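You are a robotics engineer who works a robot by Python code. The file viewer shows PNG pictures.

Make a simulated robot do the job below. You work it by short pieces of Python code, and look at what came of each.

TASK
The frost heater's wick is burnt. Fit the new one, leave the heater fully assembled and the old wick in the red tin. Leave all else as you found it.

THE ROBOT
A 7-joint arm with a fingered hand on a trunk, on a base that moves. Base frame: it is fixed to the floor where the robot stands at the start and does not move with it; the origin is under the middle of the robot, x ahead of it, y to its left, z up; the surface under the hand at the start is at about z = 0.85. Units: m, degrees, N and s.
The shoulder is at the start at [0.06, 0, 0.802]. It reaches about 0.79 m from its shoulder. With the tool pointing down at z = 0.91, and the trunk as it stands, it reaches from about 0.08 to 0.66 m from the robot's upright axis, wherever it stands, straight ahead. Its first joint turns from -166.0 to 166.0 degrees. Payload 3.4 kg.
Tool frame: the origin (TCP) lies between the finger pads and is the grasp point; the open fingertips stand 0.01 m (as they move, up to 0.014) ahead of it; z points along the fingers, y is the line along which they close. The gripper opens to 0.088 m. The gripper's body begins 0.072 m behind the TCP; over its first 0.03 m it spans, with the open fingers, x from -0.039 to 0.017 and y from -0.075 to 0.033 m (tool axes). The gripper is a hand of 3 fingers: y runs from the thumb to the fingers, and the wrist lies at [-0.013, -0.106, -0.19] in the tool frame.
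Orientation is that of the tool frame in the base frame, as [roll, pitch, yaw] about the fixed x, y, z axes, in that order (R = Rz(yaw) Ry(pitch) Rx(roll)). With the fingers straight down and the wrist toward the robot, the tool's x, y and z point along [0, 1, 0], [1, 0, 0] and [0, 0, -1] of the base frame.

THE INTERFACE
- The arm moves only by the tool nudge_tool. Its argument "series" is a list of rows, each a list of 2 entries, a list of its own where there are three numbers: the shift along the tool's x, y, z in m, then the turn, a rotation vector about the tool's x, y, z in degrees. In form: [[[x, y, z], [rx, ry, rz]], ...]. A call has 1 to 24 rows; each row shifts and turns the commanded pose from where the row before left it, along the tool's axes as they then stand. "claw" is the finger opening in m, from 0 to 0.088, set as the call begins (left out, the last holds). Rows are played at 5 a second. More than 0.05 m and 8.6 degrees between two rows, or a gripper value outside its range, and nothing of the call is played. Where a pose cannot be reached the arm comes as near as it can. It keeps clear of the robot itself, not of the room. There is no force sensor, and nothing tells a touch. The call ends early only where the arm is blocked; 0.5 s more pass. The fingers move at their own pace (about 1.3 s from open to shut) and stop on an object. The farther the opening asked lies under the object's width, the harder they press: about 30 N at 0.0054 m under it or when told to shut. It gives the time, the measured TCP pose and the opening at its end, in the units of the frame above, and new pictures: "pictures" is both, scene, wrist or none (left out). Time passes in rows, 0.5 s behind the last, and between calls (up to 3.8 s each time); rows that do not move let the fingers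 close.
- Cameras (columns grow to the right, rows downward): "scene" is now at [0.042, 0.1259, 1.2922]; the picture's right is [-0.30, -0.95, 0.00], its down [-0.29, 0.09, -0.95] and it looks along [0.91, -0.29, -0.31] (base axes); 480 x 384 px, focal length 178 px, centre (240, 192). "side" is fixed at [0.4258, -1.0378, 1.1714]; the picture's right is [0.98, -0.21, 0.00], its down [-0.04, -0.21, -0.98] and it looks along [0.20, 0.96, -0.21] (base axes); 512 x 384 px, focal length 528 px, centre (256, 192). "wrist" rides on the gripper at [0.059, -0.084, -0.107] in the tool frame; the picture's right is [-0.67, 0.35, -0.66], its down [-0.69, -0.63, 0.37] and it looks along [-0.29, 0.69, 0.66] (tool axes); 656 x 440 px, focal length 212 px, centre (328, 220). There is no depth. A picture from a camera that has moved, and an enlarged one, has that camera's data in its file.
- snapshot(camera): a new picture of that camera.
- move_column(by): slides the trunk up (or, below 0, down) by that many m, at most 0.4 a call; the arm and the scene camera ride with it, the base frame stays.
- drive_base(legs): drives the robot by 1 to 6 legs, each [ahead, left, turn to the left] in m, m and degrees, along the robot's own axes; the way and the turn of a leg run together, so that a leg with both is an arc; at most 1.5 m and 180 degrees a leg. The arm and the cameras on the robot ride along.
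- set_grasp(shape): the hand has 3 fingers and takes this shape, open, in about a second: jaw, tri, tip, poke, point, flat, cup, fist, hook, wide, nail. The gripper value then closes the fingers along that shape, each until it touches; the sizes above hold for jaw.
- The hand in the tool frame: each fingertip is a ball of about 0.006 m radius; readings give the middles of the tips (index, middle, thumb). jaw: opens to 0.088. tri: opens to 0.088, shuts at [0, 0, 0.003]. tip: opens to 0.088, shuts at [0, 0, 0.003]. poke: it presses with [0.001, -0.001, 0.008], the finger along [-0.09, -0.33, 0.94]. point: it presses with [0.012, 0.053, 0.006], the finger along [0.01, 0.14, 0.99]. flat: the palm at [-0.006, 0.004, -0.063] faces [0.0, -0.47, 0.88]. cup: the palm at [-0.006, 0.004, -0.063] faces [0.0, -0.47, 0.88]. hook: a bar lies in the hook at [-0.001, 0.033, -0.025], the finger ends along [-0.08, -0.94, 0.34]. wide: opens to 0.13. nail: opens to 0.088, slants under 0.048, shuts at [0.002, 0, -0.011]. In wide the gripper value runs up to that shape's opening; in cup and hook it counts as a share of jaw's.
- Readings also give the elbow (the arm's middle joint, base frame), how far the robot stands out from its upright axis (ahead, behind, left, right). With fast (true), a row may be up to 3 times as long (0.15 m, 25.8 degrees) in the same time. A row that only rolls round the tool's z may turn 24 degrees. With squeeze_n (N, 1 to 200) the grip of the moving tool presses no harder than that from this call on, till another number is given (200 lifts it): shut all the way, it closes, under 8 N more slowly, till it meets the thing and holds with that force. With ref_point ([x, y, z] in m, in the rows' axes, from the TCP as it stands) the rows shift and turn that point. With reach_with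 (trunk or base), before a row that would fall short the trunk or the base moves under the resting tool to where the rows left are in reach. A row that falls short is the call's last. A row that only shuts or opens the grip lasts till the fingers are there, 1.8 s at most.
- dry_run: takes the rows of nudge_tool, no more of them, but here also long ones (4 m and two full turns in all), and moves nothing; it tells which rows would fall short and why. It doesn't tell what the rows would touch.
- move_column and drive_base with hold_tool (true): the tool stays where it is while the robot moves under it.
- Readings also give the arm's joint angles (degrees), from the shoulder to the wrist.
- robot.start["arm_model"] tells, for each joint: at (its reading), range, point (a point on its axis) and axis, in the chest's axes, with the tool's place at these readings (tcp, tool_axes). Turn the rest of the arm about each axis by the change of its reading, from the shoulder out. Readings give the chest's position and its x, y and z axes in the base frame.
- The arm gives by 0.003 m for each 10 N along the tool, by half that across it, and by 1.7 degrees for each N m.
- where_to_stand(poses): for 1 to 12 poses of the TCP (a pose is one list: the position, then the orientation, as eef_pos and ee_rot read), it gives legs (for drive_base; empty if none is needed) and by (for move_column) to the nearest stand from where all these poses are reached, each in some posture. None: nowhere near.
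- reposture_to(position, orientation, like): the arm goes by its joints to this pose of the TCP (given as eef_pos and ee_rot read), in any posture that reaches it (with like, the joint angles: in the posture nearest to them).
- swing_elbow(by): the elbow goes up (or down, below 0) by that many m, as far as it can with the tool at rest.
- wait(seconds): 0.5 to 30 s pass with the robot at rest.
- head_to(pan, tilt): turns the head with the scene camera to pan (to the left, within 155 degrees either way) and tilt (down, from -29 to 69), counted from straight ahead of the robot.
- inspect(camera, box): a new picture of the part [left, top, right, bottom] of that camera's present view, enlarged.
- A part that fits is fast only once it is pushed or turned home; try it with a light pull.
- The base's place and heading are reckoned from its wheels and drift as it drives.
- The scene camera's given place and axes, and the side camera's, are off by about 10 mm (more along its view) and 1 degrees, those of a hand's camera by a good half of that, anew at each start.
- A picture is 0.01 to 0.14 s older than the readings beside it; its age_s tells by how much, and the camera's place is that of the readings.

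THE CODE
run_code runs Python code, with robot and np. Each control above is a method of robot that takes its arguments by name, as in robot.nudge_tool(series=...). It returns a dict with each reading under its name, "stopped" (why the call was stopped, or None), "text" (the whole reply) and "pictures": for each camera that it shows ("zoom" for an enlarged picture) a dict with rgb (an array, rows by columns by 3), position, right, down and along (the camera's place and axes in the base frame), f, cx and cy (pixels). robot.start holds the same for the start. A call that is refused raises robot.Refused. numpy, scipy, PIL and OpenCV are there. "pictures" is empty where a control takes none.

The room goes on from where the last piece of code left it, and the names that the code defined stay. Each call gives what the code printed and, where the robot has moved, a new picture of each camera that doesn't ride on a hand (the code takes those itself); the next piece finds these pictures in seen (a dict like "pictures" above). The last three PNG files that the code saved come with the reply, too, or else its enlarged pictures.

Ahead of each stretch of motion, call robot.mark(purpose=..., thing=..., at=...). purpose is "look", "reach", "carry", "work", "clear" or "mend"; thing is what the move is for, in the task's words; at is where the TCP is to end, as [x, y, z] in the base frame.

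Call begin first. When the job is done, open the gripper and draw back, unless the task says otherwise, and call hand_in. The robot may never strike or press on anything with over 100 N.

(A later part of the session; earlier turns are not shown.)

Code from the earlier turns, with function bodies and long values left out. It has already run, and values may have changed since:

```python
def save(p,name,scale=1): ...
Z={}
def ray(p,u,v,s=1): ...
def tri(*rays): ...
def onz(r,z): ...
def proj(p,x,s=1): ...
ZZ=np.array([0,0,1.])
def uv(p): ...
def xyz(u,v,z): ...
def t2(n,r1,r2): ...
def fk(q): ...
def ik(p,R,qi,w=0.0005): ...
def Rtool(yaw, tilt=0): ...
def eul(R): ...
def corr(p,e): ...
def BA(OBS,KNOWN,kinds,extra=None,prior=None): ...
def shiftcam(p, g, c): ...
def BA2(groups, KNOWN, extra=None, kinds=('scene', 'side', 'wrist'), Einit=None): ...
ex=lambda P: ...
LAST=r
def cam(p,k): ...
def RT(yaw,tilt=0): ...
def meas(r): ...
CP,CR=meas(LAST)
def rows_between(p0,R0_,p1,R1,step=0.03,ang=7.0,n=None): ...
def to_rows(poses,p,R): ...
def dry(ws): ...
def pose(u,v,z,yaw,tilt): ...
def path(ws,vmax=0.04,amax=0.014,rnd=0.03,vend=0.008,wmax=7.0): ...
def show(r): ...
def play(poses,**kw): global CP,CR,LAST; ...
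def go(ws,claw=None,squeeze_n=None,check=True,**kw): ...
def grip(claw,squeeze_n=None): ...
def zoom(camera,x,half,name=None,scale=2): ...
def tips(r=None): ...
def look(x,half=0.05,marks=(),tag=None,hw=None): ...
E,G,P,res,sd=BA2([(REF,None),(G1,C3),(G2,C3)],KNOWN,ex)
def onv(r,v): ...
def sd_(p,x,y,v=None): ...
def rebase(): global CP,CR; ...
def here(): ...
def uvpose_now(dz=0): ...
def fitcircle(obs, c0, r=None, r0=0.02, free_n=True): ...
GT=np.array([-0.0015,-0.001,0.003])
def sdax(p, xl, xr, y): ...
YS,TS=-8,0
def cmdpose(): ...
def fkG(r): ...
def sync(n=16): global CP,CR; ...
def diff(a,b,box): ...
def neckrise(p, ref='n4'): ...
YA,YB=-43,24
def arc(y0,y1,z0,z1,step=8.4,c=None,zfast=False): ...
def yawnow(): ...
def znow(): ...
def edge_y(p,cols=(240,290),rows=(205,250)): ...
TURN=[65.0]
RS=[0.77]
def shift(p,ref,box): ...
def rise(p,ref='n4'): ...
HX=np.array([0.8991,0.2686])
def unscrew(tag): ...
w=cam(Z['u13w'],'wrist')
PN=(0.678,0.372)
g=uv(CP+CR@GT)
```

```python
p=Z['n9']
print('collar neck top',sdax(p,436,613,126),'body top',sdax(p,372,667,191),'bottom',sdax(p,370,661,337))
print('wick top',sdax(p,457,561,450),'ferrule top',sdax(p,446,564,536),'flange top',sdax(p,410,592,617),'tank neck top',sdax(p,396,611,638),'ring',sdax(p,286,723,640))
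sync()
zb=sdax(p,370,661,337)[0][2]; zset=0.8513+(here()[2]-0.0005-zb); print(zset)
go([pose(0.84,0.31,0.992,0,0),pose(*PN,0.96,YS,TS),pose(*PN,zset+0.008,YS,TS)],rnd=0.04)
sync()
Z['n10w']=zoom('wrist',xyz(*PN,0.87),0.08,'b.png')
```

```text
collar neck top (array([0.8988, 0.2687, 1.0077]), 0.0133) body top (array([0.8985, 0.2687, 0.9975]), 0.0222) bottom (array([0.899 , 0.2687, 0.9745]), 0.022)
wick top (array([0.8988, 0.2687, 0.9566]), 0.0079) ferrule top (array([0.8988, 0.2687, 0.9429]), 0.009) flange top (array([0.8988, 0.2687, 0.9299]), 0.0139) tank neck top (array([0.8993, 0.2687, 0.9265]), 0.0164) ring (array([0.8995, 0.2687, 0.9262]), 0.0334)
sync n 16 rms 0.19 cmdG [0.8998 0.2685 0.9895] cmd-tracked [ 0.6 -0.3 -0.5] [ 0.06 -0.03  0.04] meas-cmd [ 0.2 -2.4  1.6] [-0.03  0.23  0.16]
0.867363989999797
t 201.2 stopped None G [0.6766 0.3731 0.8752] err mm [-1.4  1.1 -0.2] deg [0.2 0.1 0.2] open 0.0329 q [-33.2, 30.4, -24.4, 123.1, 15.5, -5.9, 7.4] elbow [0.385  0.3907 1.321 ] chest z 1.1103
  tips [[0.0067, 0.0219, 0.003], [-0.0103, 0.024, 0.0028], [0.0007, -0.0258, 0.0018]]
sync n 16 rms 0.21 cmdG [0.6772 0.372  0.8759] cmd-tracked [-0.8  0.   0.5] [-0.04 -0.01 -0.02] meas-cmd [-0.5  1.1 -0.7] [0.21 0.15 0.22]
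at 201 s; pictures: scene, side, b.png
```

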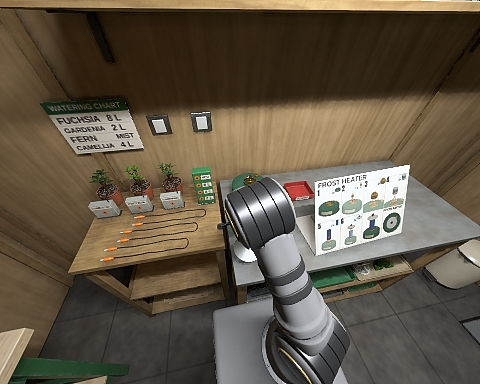

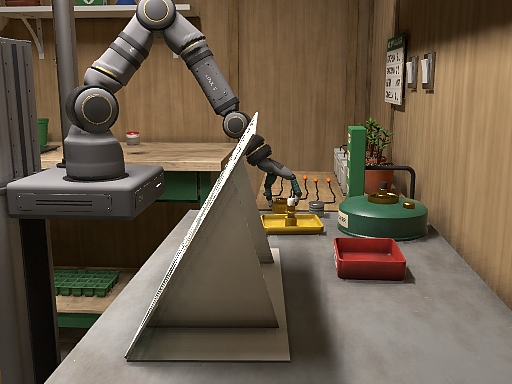

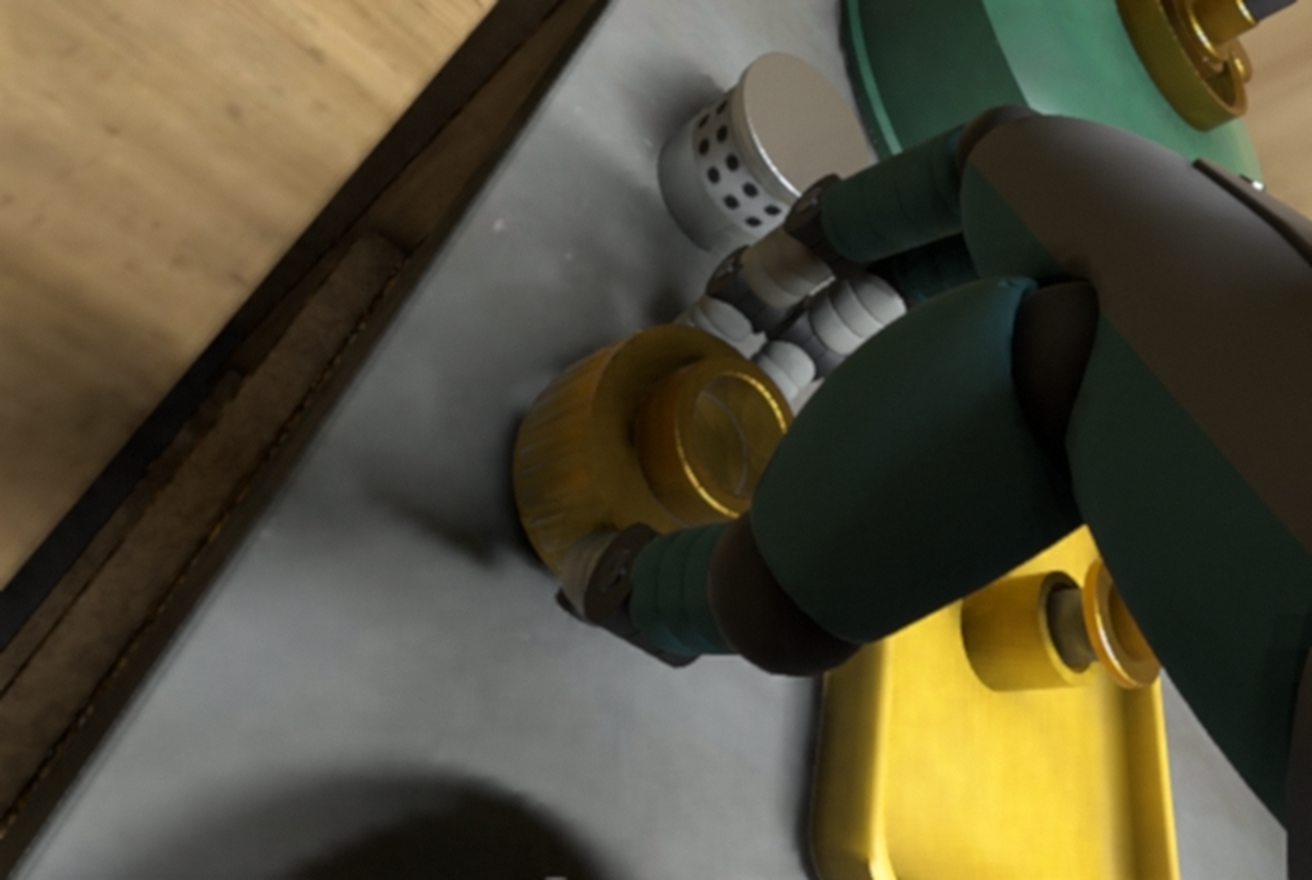

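```python
g=uv(CP+CR@GT)
go([pose(g[0],g[1],zset-0.0003,YS,TS)],vmax=0.005,amax=0.002,vend=0.003)
robot.mark(purpose='clear',thing="the frost heater's knurled collar",at=[float(x) for x in CP+ZZ*0.05])
grip(0.06)
COLPOSE=(CP.copy(),CR.copy())
Z['n11w']=zoom('wrist',xyz(*PN,0.87),0.06,'d.png'); Z['n11']=zoom('side',xyz(*PN,0.875),0.05,'e.png')
WX=np.array([0.8989,0.2685]); ZW=0.9395
robot.mark(purpose='reach',thing="the old burnt wick",at=[float(x) for x in pose(*WX,ZW,YS,TS)[0]])
go([pose(g[0],g[1],0.965,YS,TS),pose(*WX,0.995,YS,TS),pose(*WX,0.965,YS,TS)],rnd=0.035)
sync()
look(xyz(*WX,0.95),0.045,[xyz(*WX,0.9567)],'w1');
```

```text
t 202.1 stopped None G [0.6762 0.3724 0.8678] err mm [-0.9  0.3  0.7] deg [0.2 0.1 0.2] open 0.0329 q [-31.5, 31.7, -22.8, 122.7, 15.1, -7.1, 7.8] elbow [0.3892 0.3888 1.3157] chest z 1.1103
  tips [[0.0067, 0.0219, 0.003], [-0.0103, 0.024, 0.0028], [-0.0007, -0.0247, 0.0028]]
t 203.5 stopped None G [0.676  0.3724 0.868 ] err mm [-1.1  0.4  0.9] deg [0.2 0.1 0.2] open 0.0616 q [-31.5, 31.7, -22.8, 122.7, 15.1, -7.1, 7.8] elbow [0.3892 0.3888 1.3157] chest z 1.1104
  tips [[0.0048, 0.0358, 0.0039], [-0.0084, 0.0359, 0.0049], [0.0003, -0.0372, 0.003]]
t 206.7 stopped None G [0.8998 0.2691 0.9641] err mm [ 0.9  0.6 -0.9] deg [0.  0.  0.3] open 0.0616 q [-5.9, 62.8, -25.6, 45.0, 27.7, 39.2, -7.0] elbow [0.4931 0.3268 1.2054] chest z 1.1117
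  tips [[0.0048, 0.0358, 0.0039], [-0.0087, 0.0363, 0.0024], [0.0003, -0.0372, 0.003]]
sync n 16 rms 0.18 cmdG [0.8994 0.2683 0.9646] cmd-tracked [ 0.5 -0.2 -0.4] [0.02 0.06 0.04] meas-cmd [ 0.4  0.8 -0.5] [-0.02 -0.06  0.26]
at 207 s; pictures: scene, side, a.png, b.png, c.png
```

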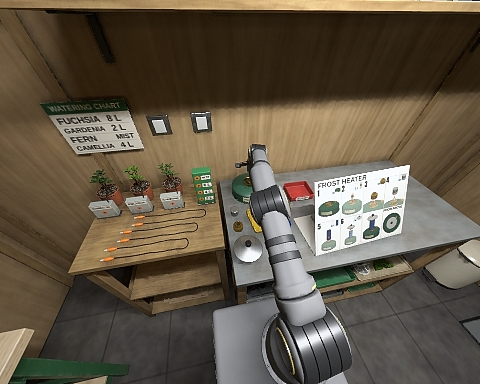

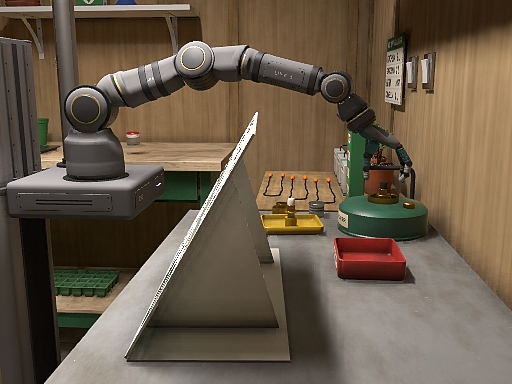

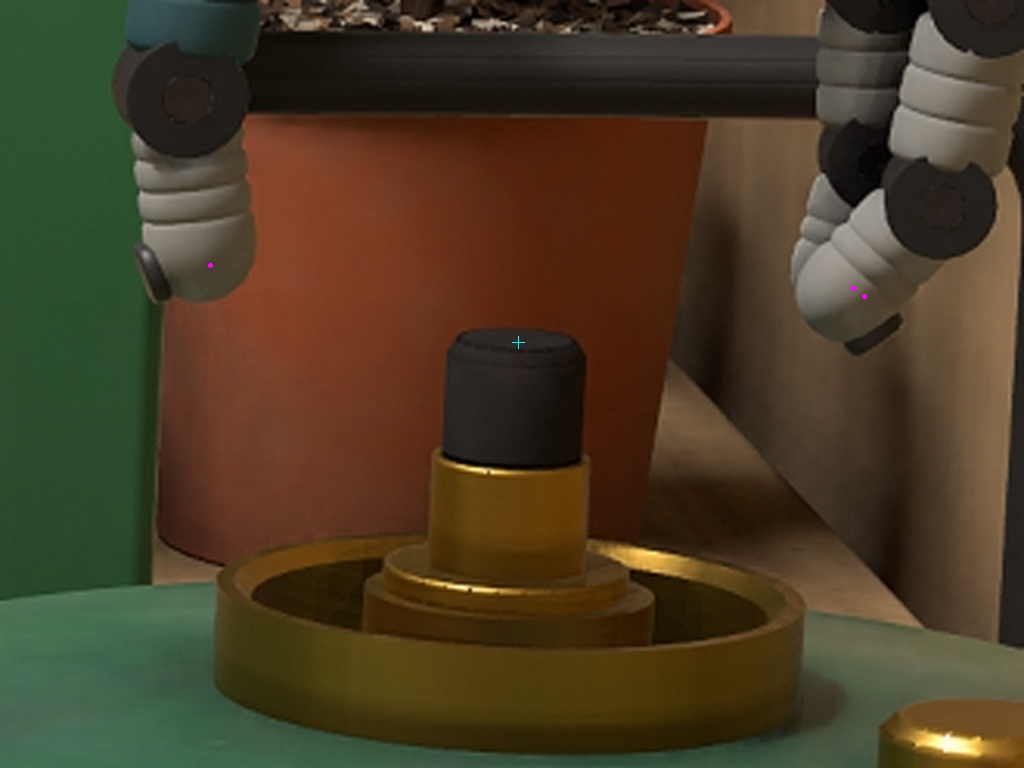

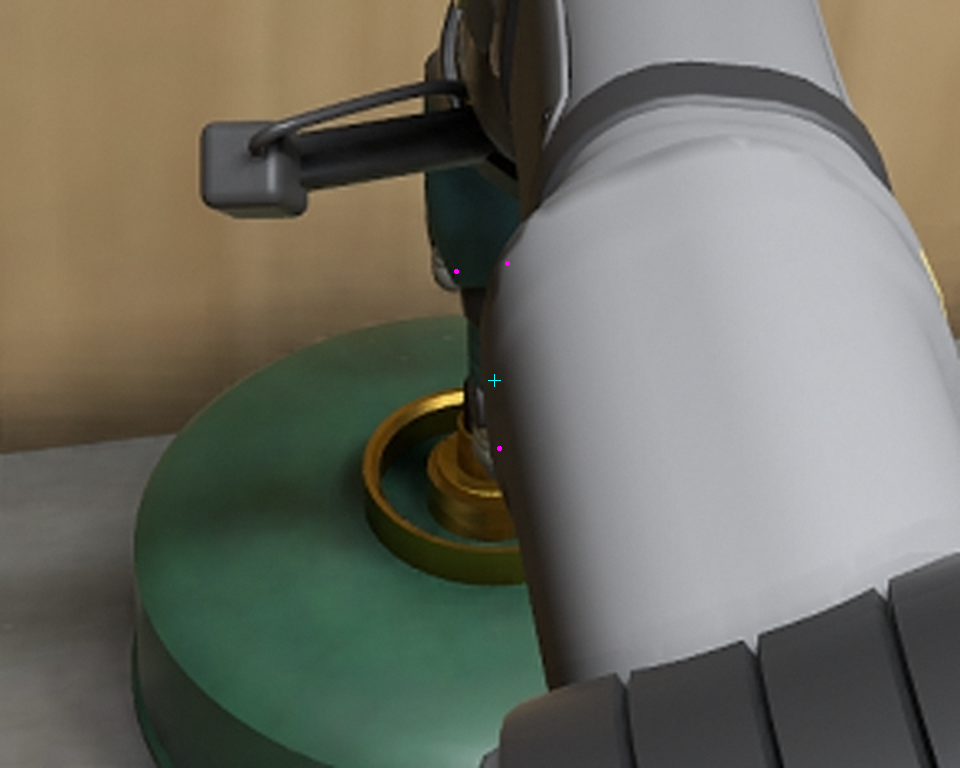

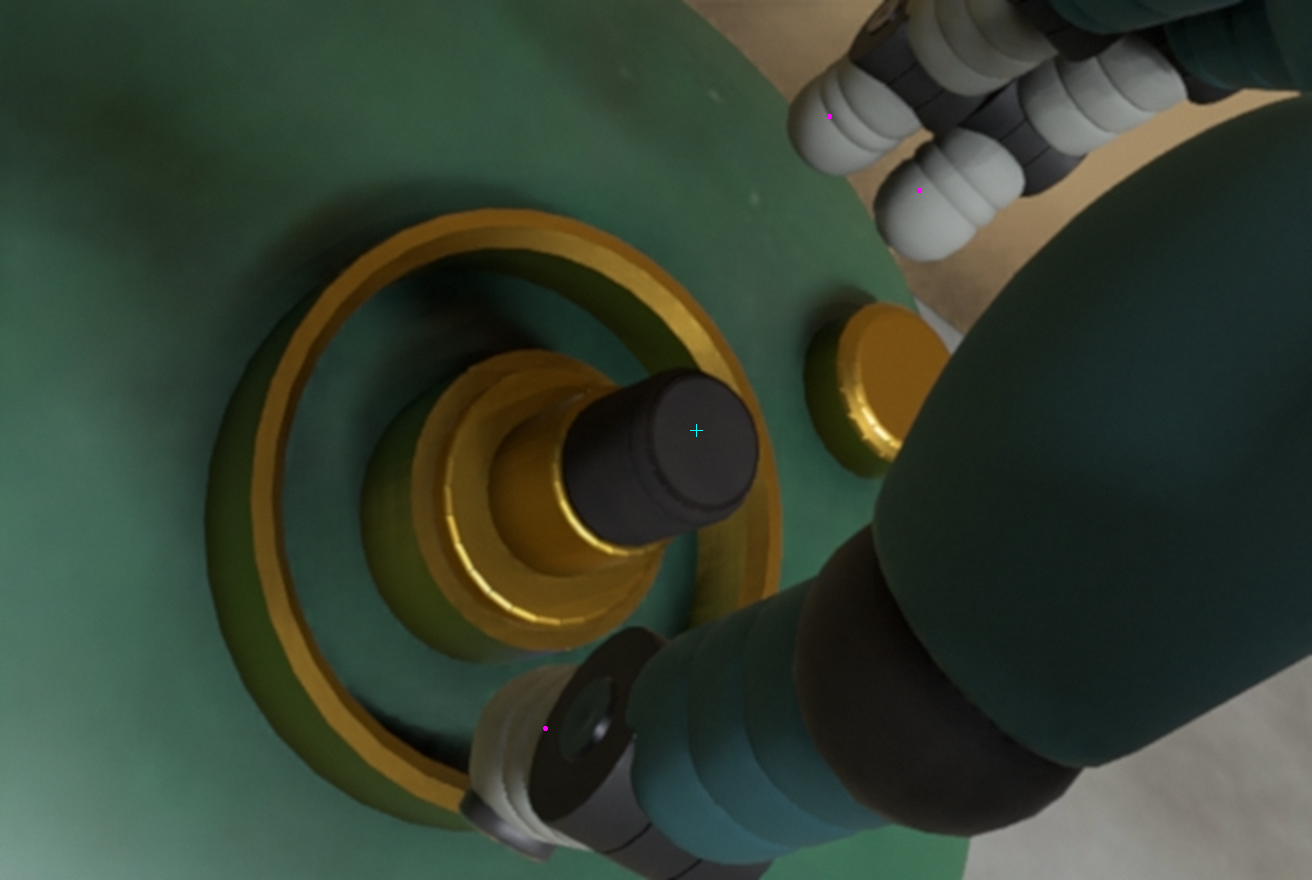

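```python
go([pose(WX[0]-0.0003,WX[1]-0.0003,ZW-0.0005,YS,TS)],claw=0.036,vmax=0.01,amax=0.004,vend=0.004)
grip(0.0,10)
Z['w2']=zoom('side',xyz(*WX,0.95),0.045,'b.png'); Z['w2w']=zoom('wrist',xyz(*WX,0.94),0.05); Z['w2r']=LAST
robot.mark(purpose='carry',thing="the old burnt wick",at=[float(x) for x in pose(0.835,0.045,0.905,-30,0)[0]])
sync()
OLDG=uv(CP+CR@GT)
go([(CP+ZZ*0.055,CR)],vmax=0.011,amax=0.003,vend=0.003)
Z['w3']=zoom('side',xyz(*WX,0.965),0.06,'a.png'); Z['w3w']=zoom('wrist',xyz(*WX,0.96),0.06,'c.png'); Z['w3r']=LAST
```

```text
t 208.0 stopped None G [0.8983 0.268  0.9393] err mm [-0.3 -0.2  0.3] deg [-0.1  0.   0.3] open 0.0359 q [-5.7, 64.2, -24.5, 46.9, 28.0, 35.8, -8.1] elbow [0.4902 0.3257 1.1966] chest z 1.1117
  tips [[0.0049, 0.0238, 0.0027], [-0.0093, 0.0235, 0.0046], [-0.0004, -0.025, 0.0019]]
t 209.6 stopped None G [0.8985 0.2679 0.939 ] err mm [-0.1 -0.3 -0. ] deg [-0.1  0.   0.3] open 0.0128 q [-5.7, 64.3, -24.5, 46.9, 28.0, 35.8, -8.1] elbow [0.4902 0.3257 1.1966] chest z 1.1116
  tips [[0.0057, 0.0113, 0.0037], [-0.0087, 0.0085, 0.0023], [0.0001, -0.0142, 0.0018]]
sync n 16 rms 0.2 cmdG [0.8987 0.2679 0.9393] cmd-tracked [ 0.1 -0.3  0.3] [-0.01 -0.04 -0.08] meas-cmd [-0.1 -0.  -0.3] [-0.09  0.08  0.38]
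t 211.6 stopped None G [0.8994 0.2676 0.9945] err mm [ 0.8 -0.3  0.2] deg [-0.1  0.1  0.4] open 0.0128 q [-5.4, 60.7, -25.8, 43.1, 26.4, 42.9, -6.2] elbow [0.4859 0.3248 1.2116] chest z 1.1117
  tips [[0.0057, 0.0113, 0.0037], [-0.0087, 0.0085, 0.0023], [0.0001, -0.0142, 0.0018]]
at 212 s; pictures: scene, side, b.png, a.png, c.png
```

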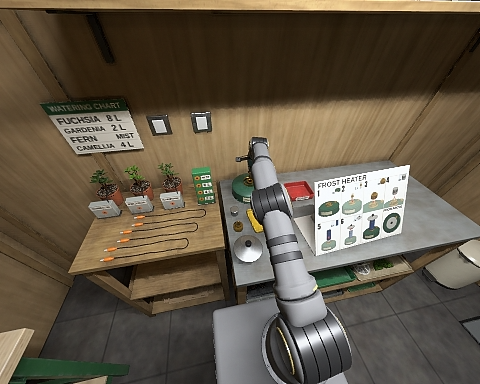

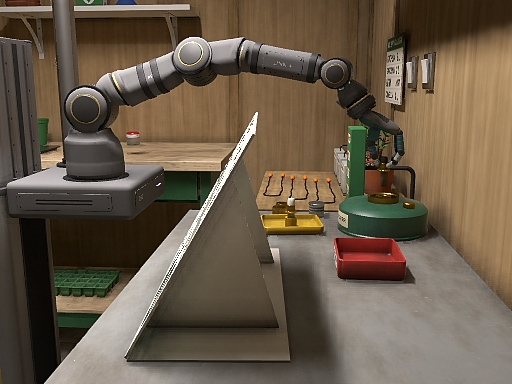

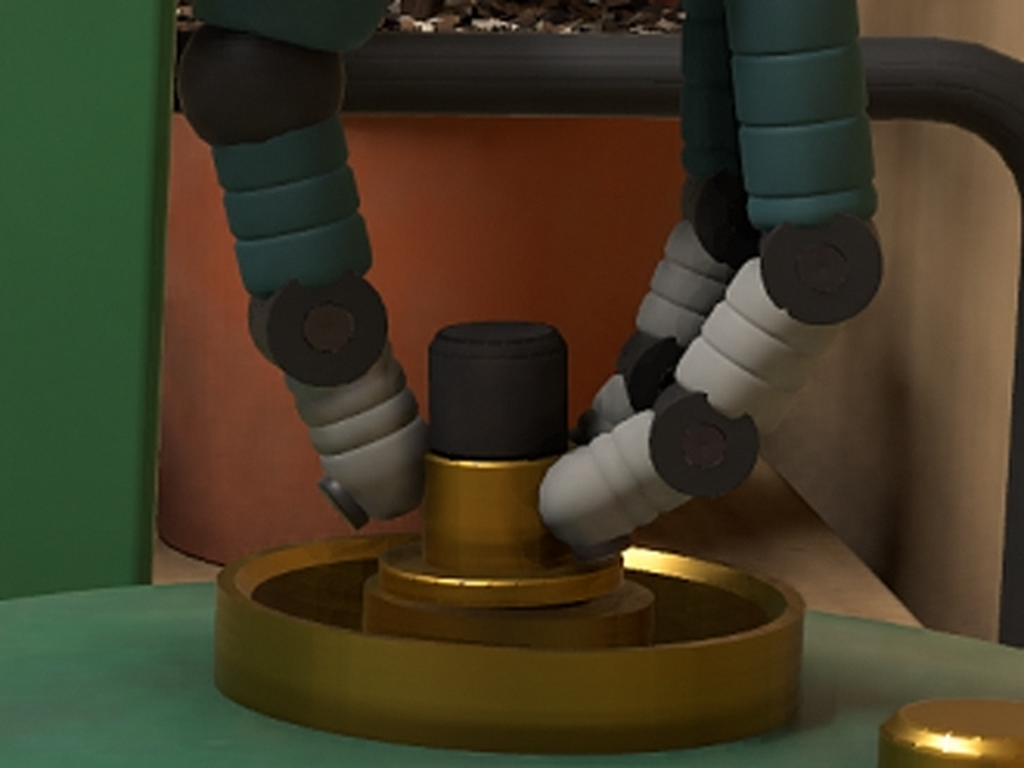

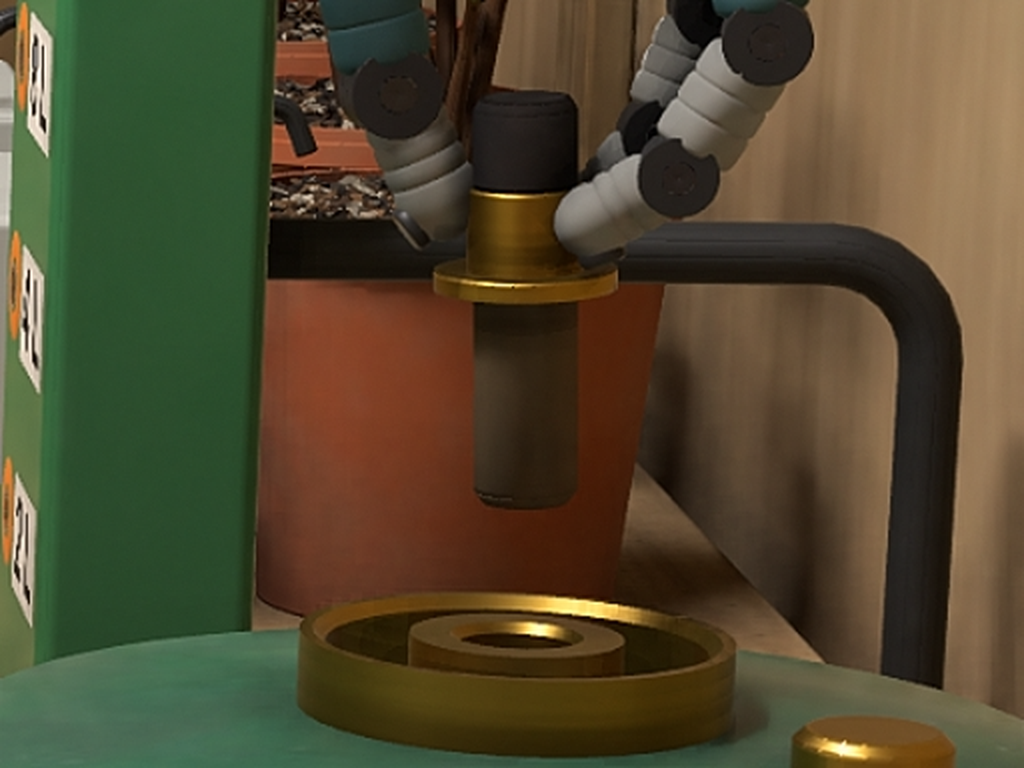

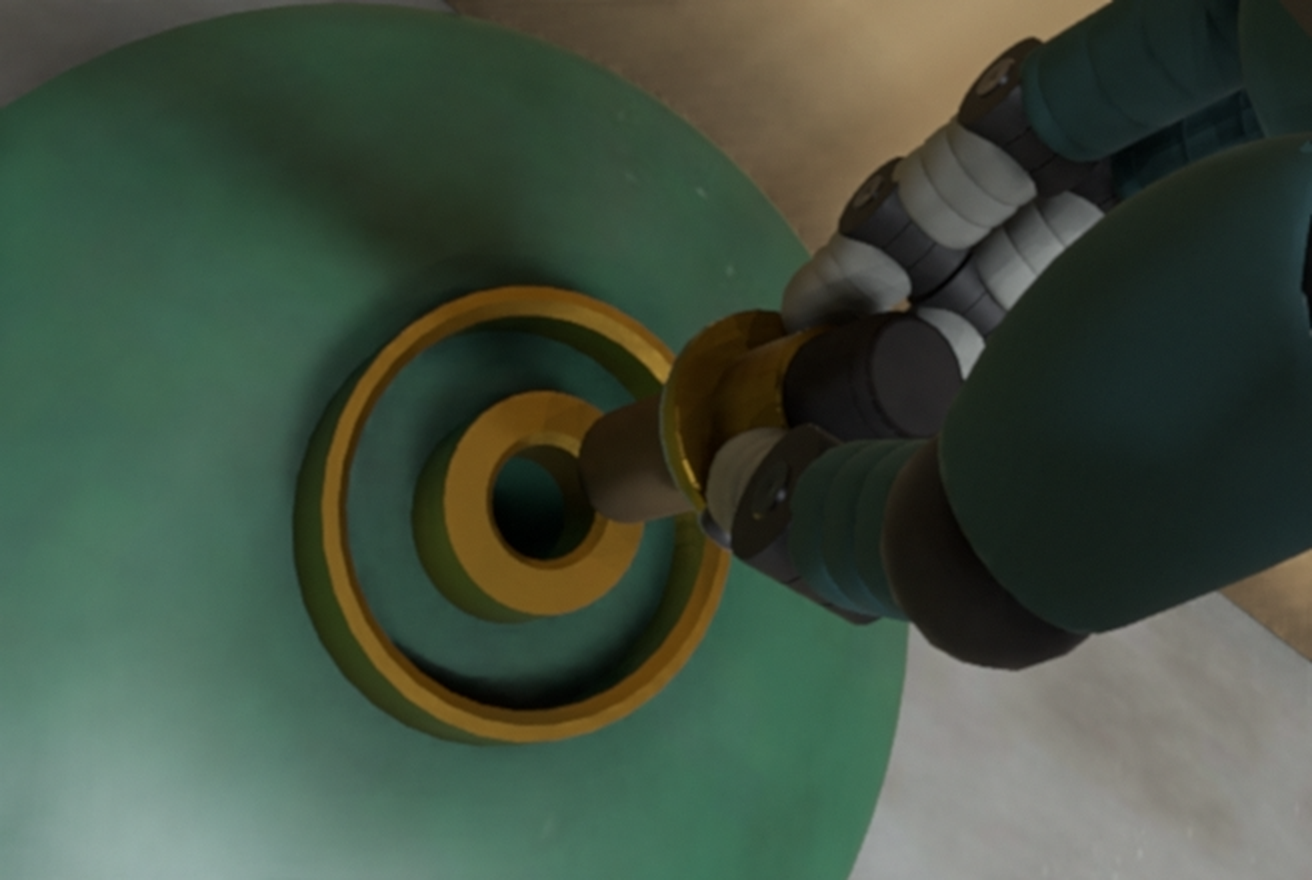

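```python
p=Z['w3']
print('top',sdax(p,473,579,100),'bottom',sdax(p,473,578,500),'hole',sdax(p,452,586,635),'neck',sdax(p,409,625,635))
HOLE=fitcircle([(cam(Z['w3w'],'wrist'),[(550,391),(490,408),(452,460),(445,515),(470,578),(520,608),(560,614),(610,592),(642,535),(600,408)],2)],xyz(*HX,0.927),r=0.0165,free_n=False); print(HOLE)
def armpts(p,R,qi=None):
    c=np.array(LAST['chest position']); A=np.array(LAST['chest axes']).T
    q,e1,e2=ik(A.T@(p-c),A.T@R,np.array(LAST['joint angles']) if qi is None else qi,w=0.002)
    return q,(A@fk(q)[2].T).T+c,e1
def segd(x,a,b):
    t=np.clip((x-a)@(b-a)/((b-a)@(b-a)),0,1); return np.linalg.norm(x-a-t*(b-a))
board=[P['bBL']+(P['bTL']-P['bBL'])*t for t in np.linspace(0,1,12)]+[P['bTL']+(xyz(0.66,-0.29,1.117)-P['bTL'])*t for t in np.linspace(0,1,12)]
PT_=(0.838,0.025); YT,TT=-15,-40
ways=[pose(0.885,0.20,0.99,-10,-12),pose(*PT_,0.96,YT,TT),pose(*PT_,0.897,YT,TT)]
qi=None
for pp,R in path(ways,rnd=0.04)[::2]+[ways[-1]]:
    qi,A_,e=armpts(pp,R,qi)
    print(uv(pp),'wrist',uv(A_[5]),'cam',uv(pp+R@np.array([0.059,-0.084,-0.107])),'board gap to axis',round(min(min(segd(b,A_[3],A_[5]),segd(b,A_[5],A_[6]),segd(b,A_[6],pp)) for b in board),3),round(e,4))
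print(robot.dry_run(series=to_rows(path(ways,rnd=0.04),CP,CR))['text'])
```

```text
top (array([0.8968, 0.2687, 1.0117]), 0.008) bottom (array([0.8996, 0.2687, 0.9487]), 0.008) hole (array([0.8996, 0.2687, 0.927 ]), 0.0102) neck (array([0.8993, 0.2687, 0.927 ]), 0.0165)
(array([0.8973, 0.2684, 0.9299]), 0.0165, array([0., 0.]), 0.15)
[0.8984 0.2619 0.9968] wrist [0.7922 0.2689 1.1868] cam [0.8241 0.3347 1.1024] board gap to axis 0.205 0.0
[0.8873 0.2086 0.9925] wrist [0.7869 0.2495 1.1814] cam [0.8179 0.2998 1.0865] board gap to axis 0.192 0.0
[0.8687 0.136  0.9808] wrist [0.7785 0.2175 1.1615] cam [0.8066 0.2467 1.0573] board gap to axis 0.164 0.0
[0.8494 0.0636 0.9678] wrist [0.7703 0.1825 1.1323] cam [0.7944 0.1896 1.0234] board gap to axis 0.131 0.0
[0.8398 0.0277 0.9268] wrist [0.7664 0.1636 1.0804] cam [0.7881 0.1595 0.9709] board gap to axis 0.114 0.0
[0.8398 0.0277 0.8983] wrist [0.7664 0.1636 1.0519] cam [0.7881 0.1595 0.9424] board gap to axis 0.119 0.0
[0.8398 0.0277 0.8983] wrist [0.7664 0.1636 1.0519] cam [0.7881 0.1595 0.9424] board gap to axis 0.119 0.0
every row is in reach
fingertips at the last pose, as now bent (base frame): [[0.822, -0.223, 0.893], [0.814, -0.231, 0.902], [0.799, -0.212, 0.897]]
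at 212 s; pictures: scene, side
```

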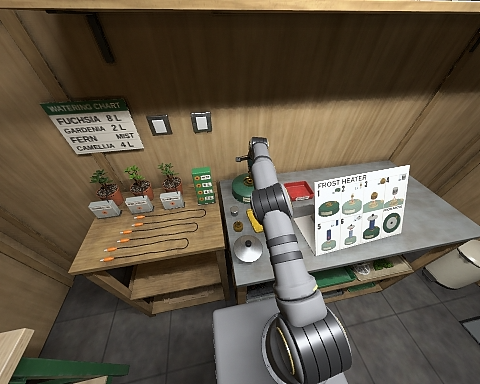

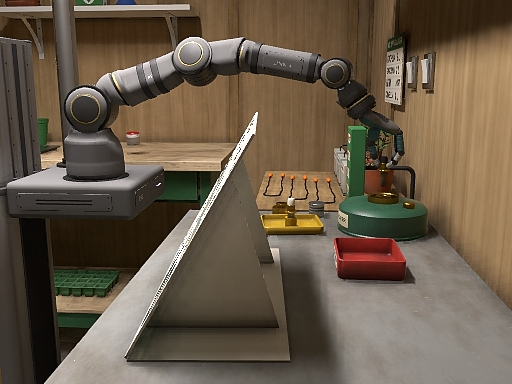

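```python
robot.mark(purpose='carry',thing="the old burnt wick",at=[float(x) for x in ways[-1][0]])
go(ways,rnd=0.04,vmax=0.035)
Z['t1']=zoom('side',xyz(*PT_,0.89),0.06,'a.png'); Z['t1s']=zoom('scene',xyz(*PT_,0.88),0.1,'b.png'); Z['t1w']=zoom('wrist',xyz(*PT_,0.88),0.08,'c.png')
```

```text
t 214.6 stopped None G [0.8358 0.0247 0.8971] err mm [-2.2 -0.3  0.1] deg [0.  0.1 0. ] open 0.0119 q [-3.8, 77.3, -47.7, 50.3, 6.9, 24.8, 0.3] elbow [0.5029 0.3076 1.1448] chest z 1.1117
  tips [[0.0041, 0.01, 0.0027], [-0.0087, 0.0085, 0.0023], [0.0001, -0.0142, 0.0018]]
at 215 s; pictures: scene, side, a.png, b.png, c.png
```

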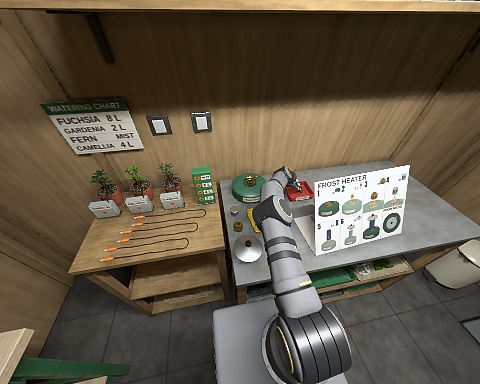

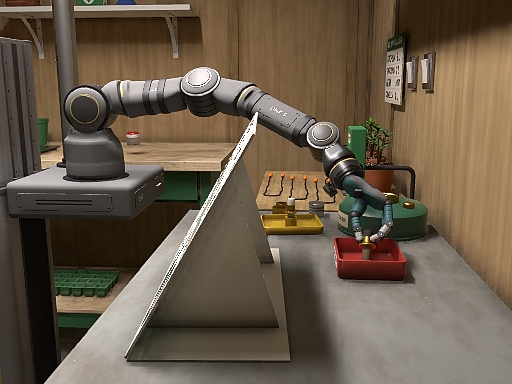

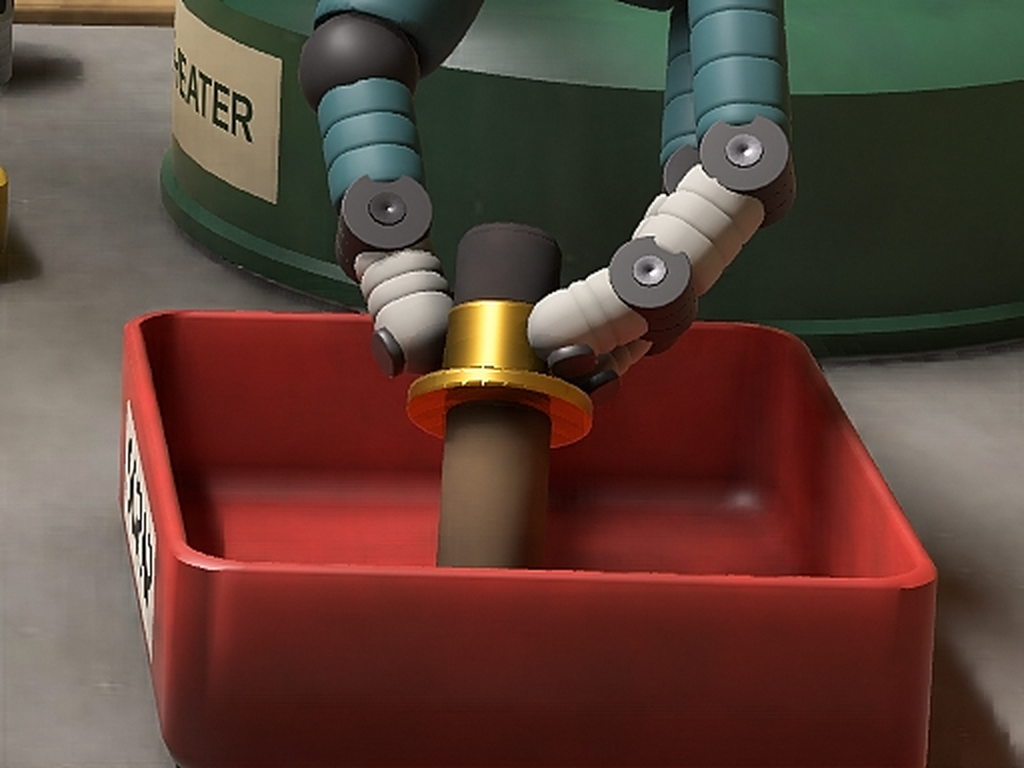

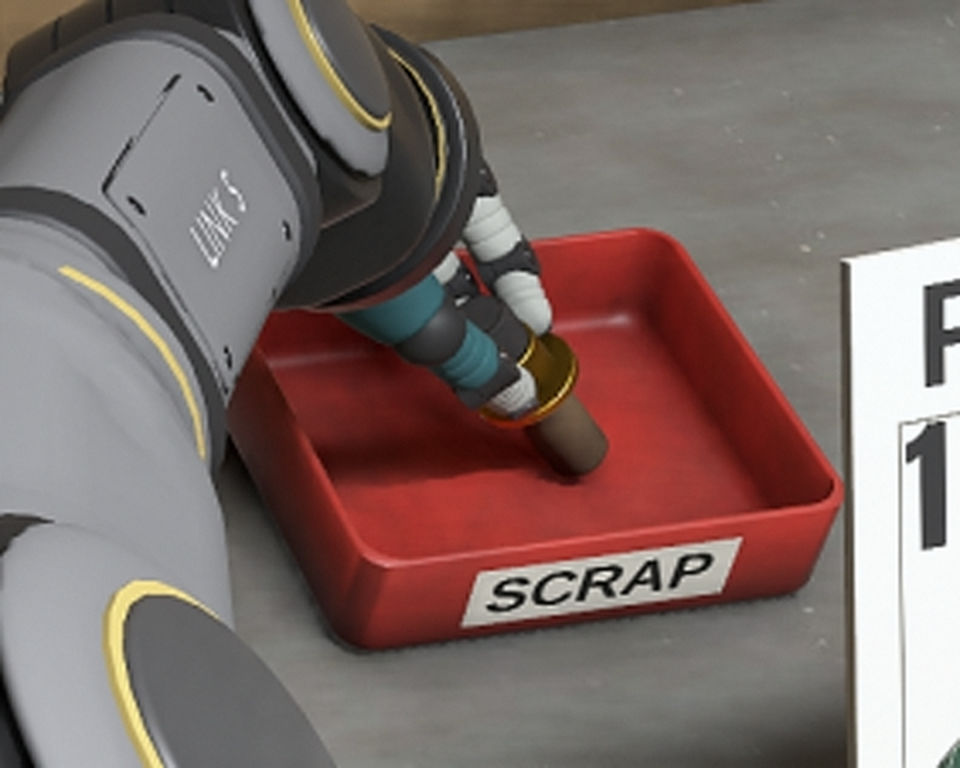

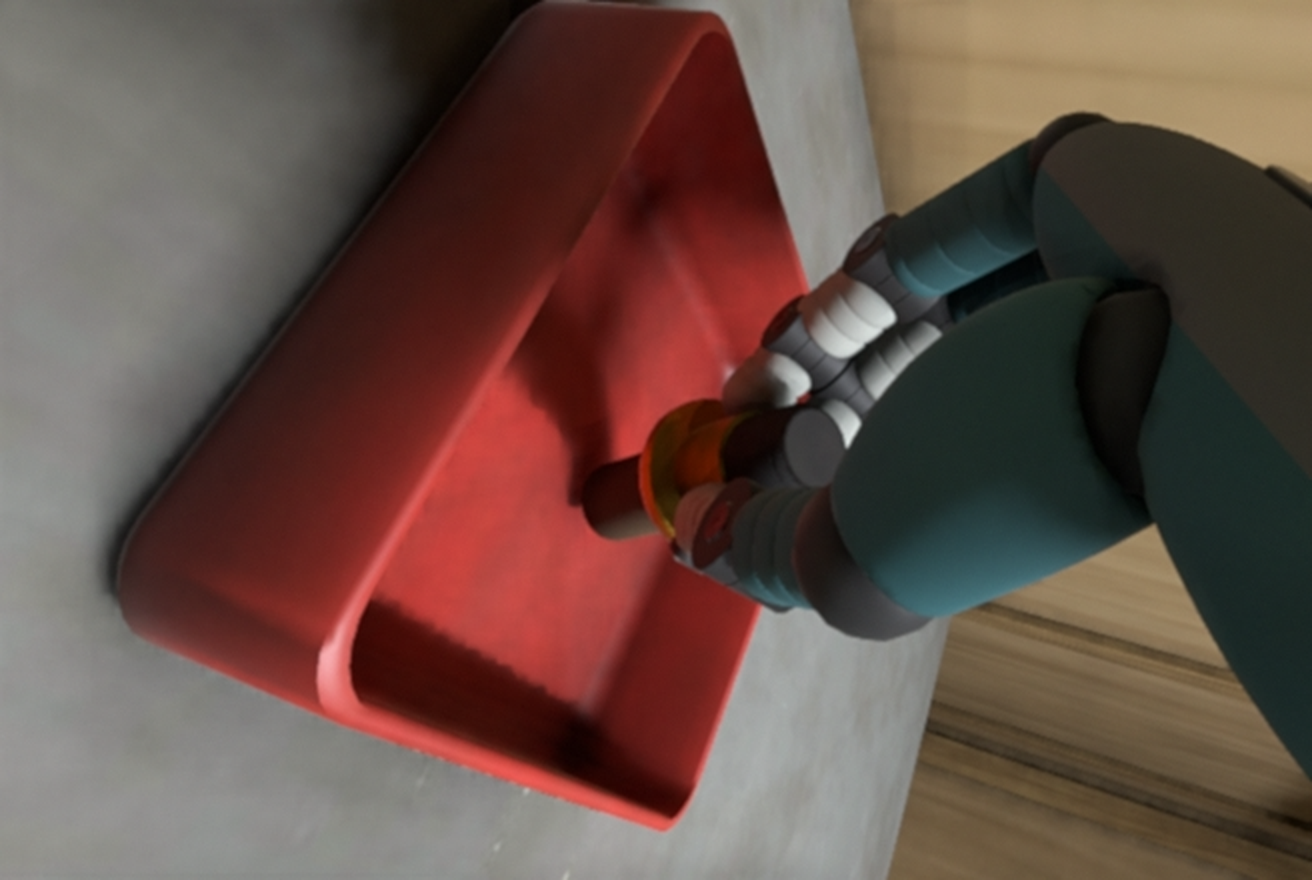

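```python
play([(CP-ZZ*0.0025,CR)])
robot.mark(purpose='clear',thing="the old burnt wick",at=[float(x) for x in CP+ZZ*0.06])
grip(0.04)
Z['t2w']=zoom('wrist',xyz(*PT_,0.88),0.08,'c.png'); Z['t2s']=zoom('scene',xyz(*PT_,0.88),0.1,'b.png')
Z['nw0']=zoom('side',P['wick']-ZZ*0.025,0.045,'a.png')
```

```text
t 215.3 stopped None G [0.8378 0.0266 0.8946] err mm [-0.2  1.6  0.1] deg [ 0.2 -0.   0. ] open 0.0118 q [-3.7, 77.7, -47.7, 50.0, 7.0, 24.8, 0.6] elbow [0.5043 0.3041 1.1419] chest z 1.1117
  tips [[0.0053, 0.0114, 0.0028], [-0.0092, 0.009, 0.0037], [0.0001, -0.0142, 0.0018]]
t 216.9 stopped None G [0.8378 0.0267 0.8946] err mm [-0.2  1.7  0.1] deg [ 0.2 -0.   0. ] open 0.0393 q [-3.7, 77.7, -47.7, 50.0, 7.0, 24.8, 0.6] elbow [0.5043 0.3041 1.1419] chest z 1.1117
  tips [[0.0049, 0.0251, 0.0024], [-0.01, 0.0253, 0.0032], [-0.001, -0.0272, 0.0021]]
at 217 s; pictures: scene, side, c.png, b.png, a.png
```

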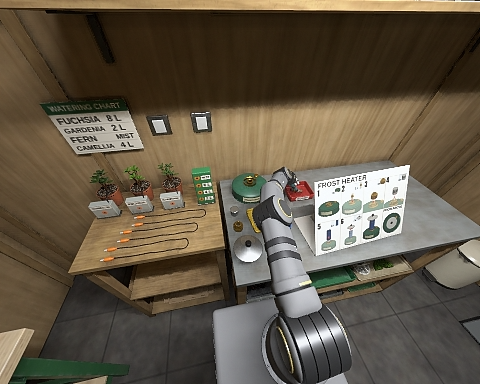

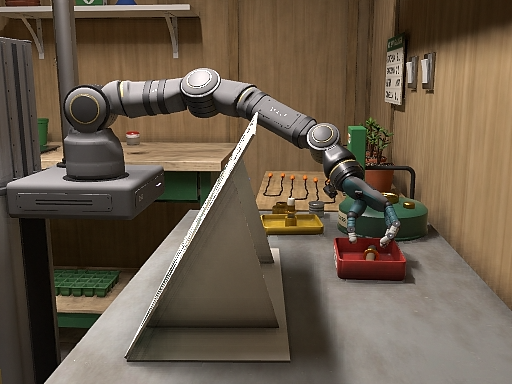

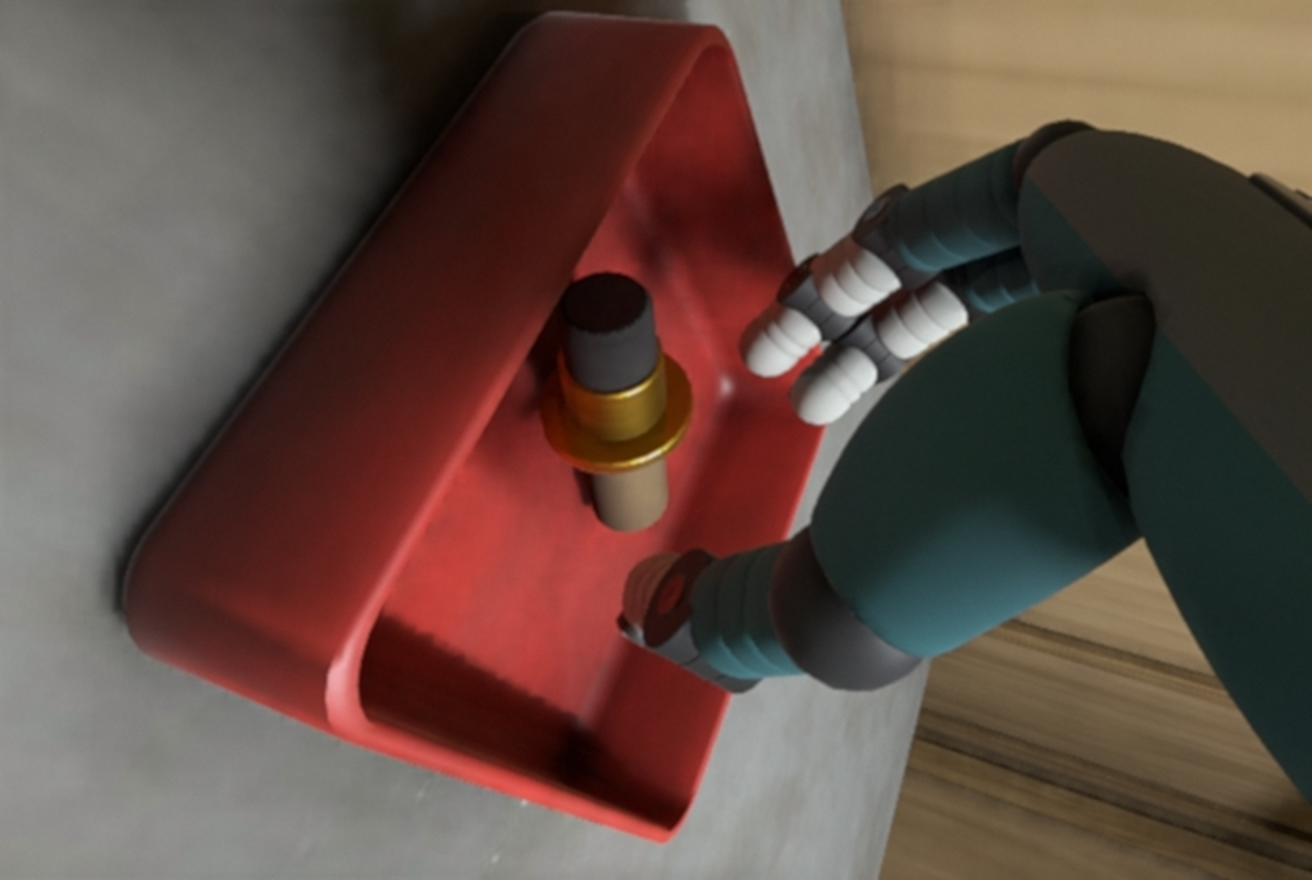

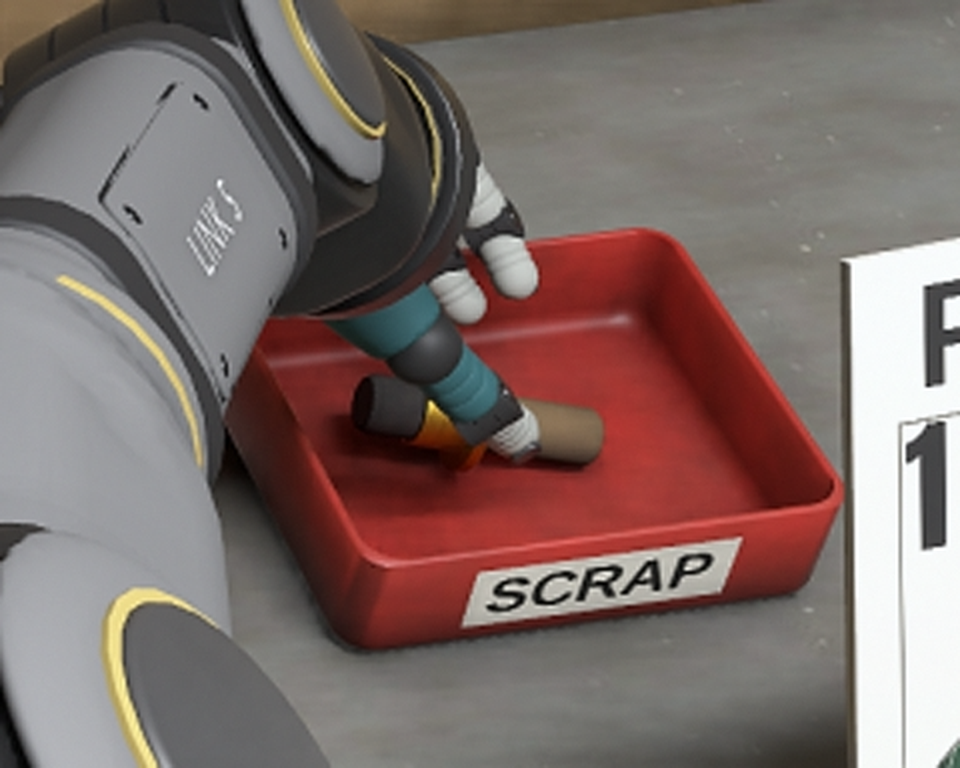

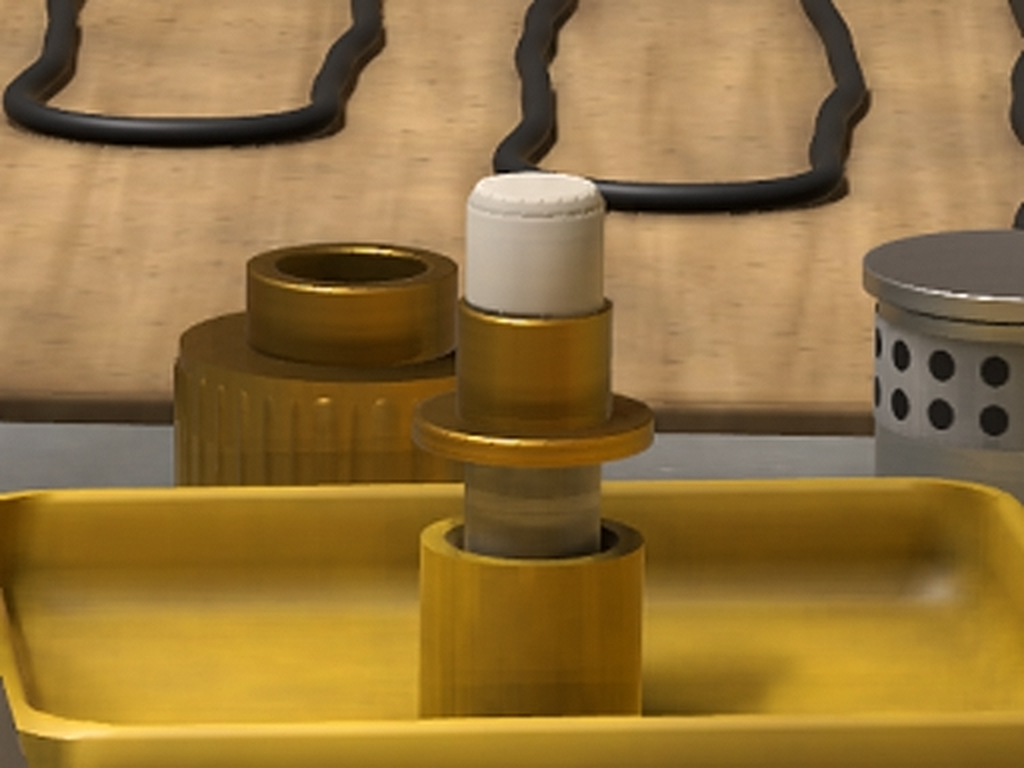

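```python
x,e=tri(ray(cam(Z['nw0'],'side'),536,187,2),ray(cam(Z['c5s'],'scene'),226,114,2)); print(uv(x),e); NW=uv(x)
for nm,(a_,b_,y_) in dict(ferr=(459,613,306),fl=(412,655,420),sock=(420,646,540)).items(): print(nm,(sd_(Z['nw0'],a_,y_,NW[1])+sd_(Z['nw0'],b_,y_,NW[1]))/2)
sync()
GT=np.array([-0.0015,-0.0018,0.003])
ways=[pose(0.835,0.04,0.965,YT,TT),pose(0.80,0.19,1.0,-10,-12),pose(*NW[:2],0.98,YS,TS),pose(*NW[:2],0.928,YS,TS)]
qi=None
for pp,R in path(ways,rnd=0.04)[::2]+[pose(*NW[:2],0.902,YS,TS)]:
    qi,A_,e=armpts(pp,R,qi)
    print(uv(pp),'board',round(min(min(segd(b,A_[3],A_[5]),segd(b,A_[5],A_[6]),segd(b,A_[6],pp)) for b in board),3),'chimney top',round(min(segd(xyz(0.584,0.211,0.972),*s) for s in((A_[5],A_[6]),(A_[6],pp))),3))
robot.mark(purpose='reach',thing="the new wick",at=[float(x) for x in pose(*NW[:2],0.902,YS,TS)[0]])
```

```text
[0.6999 0.2575 0.9202] [0.0003, 0.0003]
ferr [0.6998 0.2575 0.9059]
fl [0.6996 0.2575 0.8923]
sock [0.6997 0.2575 0.878 ]
sync n 16 rms 0.15 cmdG [0.8385 0.0254 0.8941] cmd-tracked [ 0.5  0.4 -0.4] [-0.03  0.09  0.09] meas-cmd [-0.7  1.3  0.5] [ 0.24 -0.13 -0.06]
[0.84   0.0297 0.9032] board 0.119 chimney top 0.206
[0.8367 0.0454 0.9551] board 0.127 chimney top 0.227
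[0.8217 0.1091 0.9825] board 0.144 chimney top 0.232
[0.8012 0.1801 0.9982] board 0.148 chimney top 0.21
[0.7456 0.2295 0.9916] board 0.141 chimney top 0.156
[0.702  0.2586 0.9607] board 0.151 chimney top 0.111
[0.7019 0.2587 0.931 ] board 0.153 chimney top 0.099
[0.7019 0.2587 0.905 ] board 0.155 chimney top 0.089
at 217 s; pictures: scene, side
```

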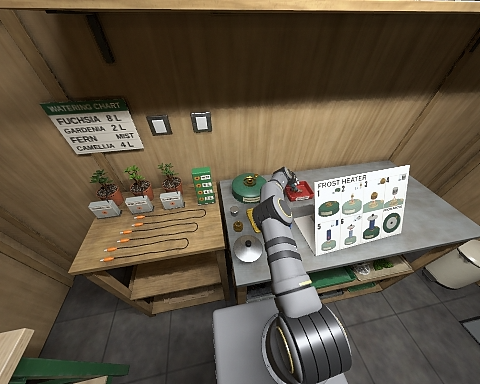

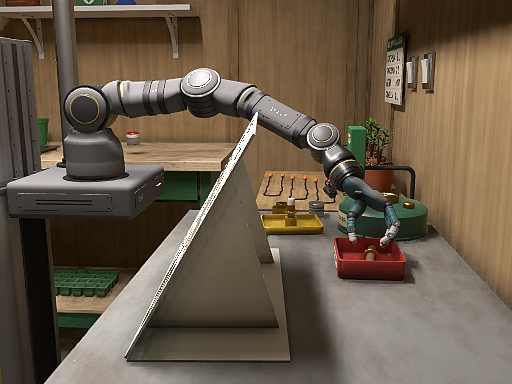

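```python
YW=-16
ways=[pose(0.835,0.04,0.965,YT,TT),pose(0.80,0.19,1.0,-15,-12),pose(*NW[:2],0.98,YW,0),pose(*NW[:2],0.926,YW,0)]
go(ways,rnd=0.04,claw=0.036)
sync()
look(xyz(*NW[:2],0.91),0.045,[xyz(*NW)],'v1');
```

```text
t 220.0 stopped None G [0.6987 0.2578 0.9271] err mm [-1.1  0.3  1.1] deg [ 0.  -0.1  0.2] open 0.0356 q [-11.3, 23.9, -19.7, 118.7, 25.6, 2.2, -13.6] elbow [0.3809 0.3279 1.3387] chest z 1.1131
  tips [[0.005, 0.024, 0.0028], [-0.01, 0.0232, 0.0023], [-0.0003, -0.024, 0.002]]
sync n 16 rms 0.25 cmdG [0.6996 0.2573 0.9263] cmd-tracked [-0.3 -0.1  0.3] [-0.01 -0.    0.03] meas-cmd [-0.8  0.4  0.8] [ 0.04 -0.14  0.17]
at 220 s; pictures: scene, side, a.png, b.png, c.png
```

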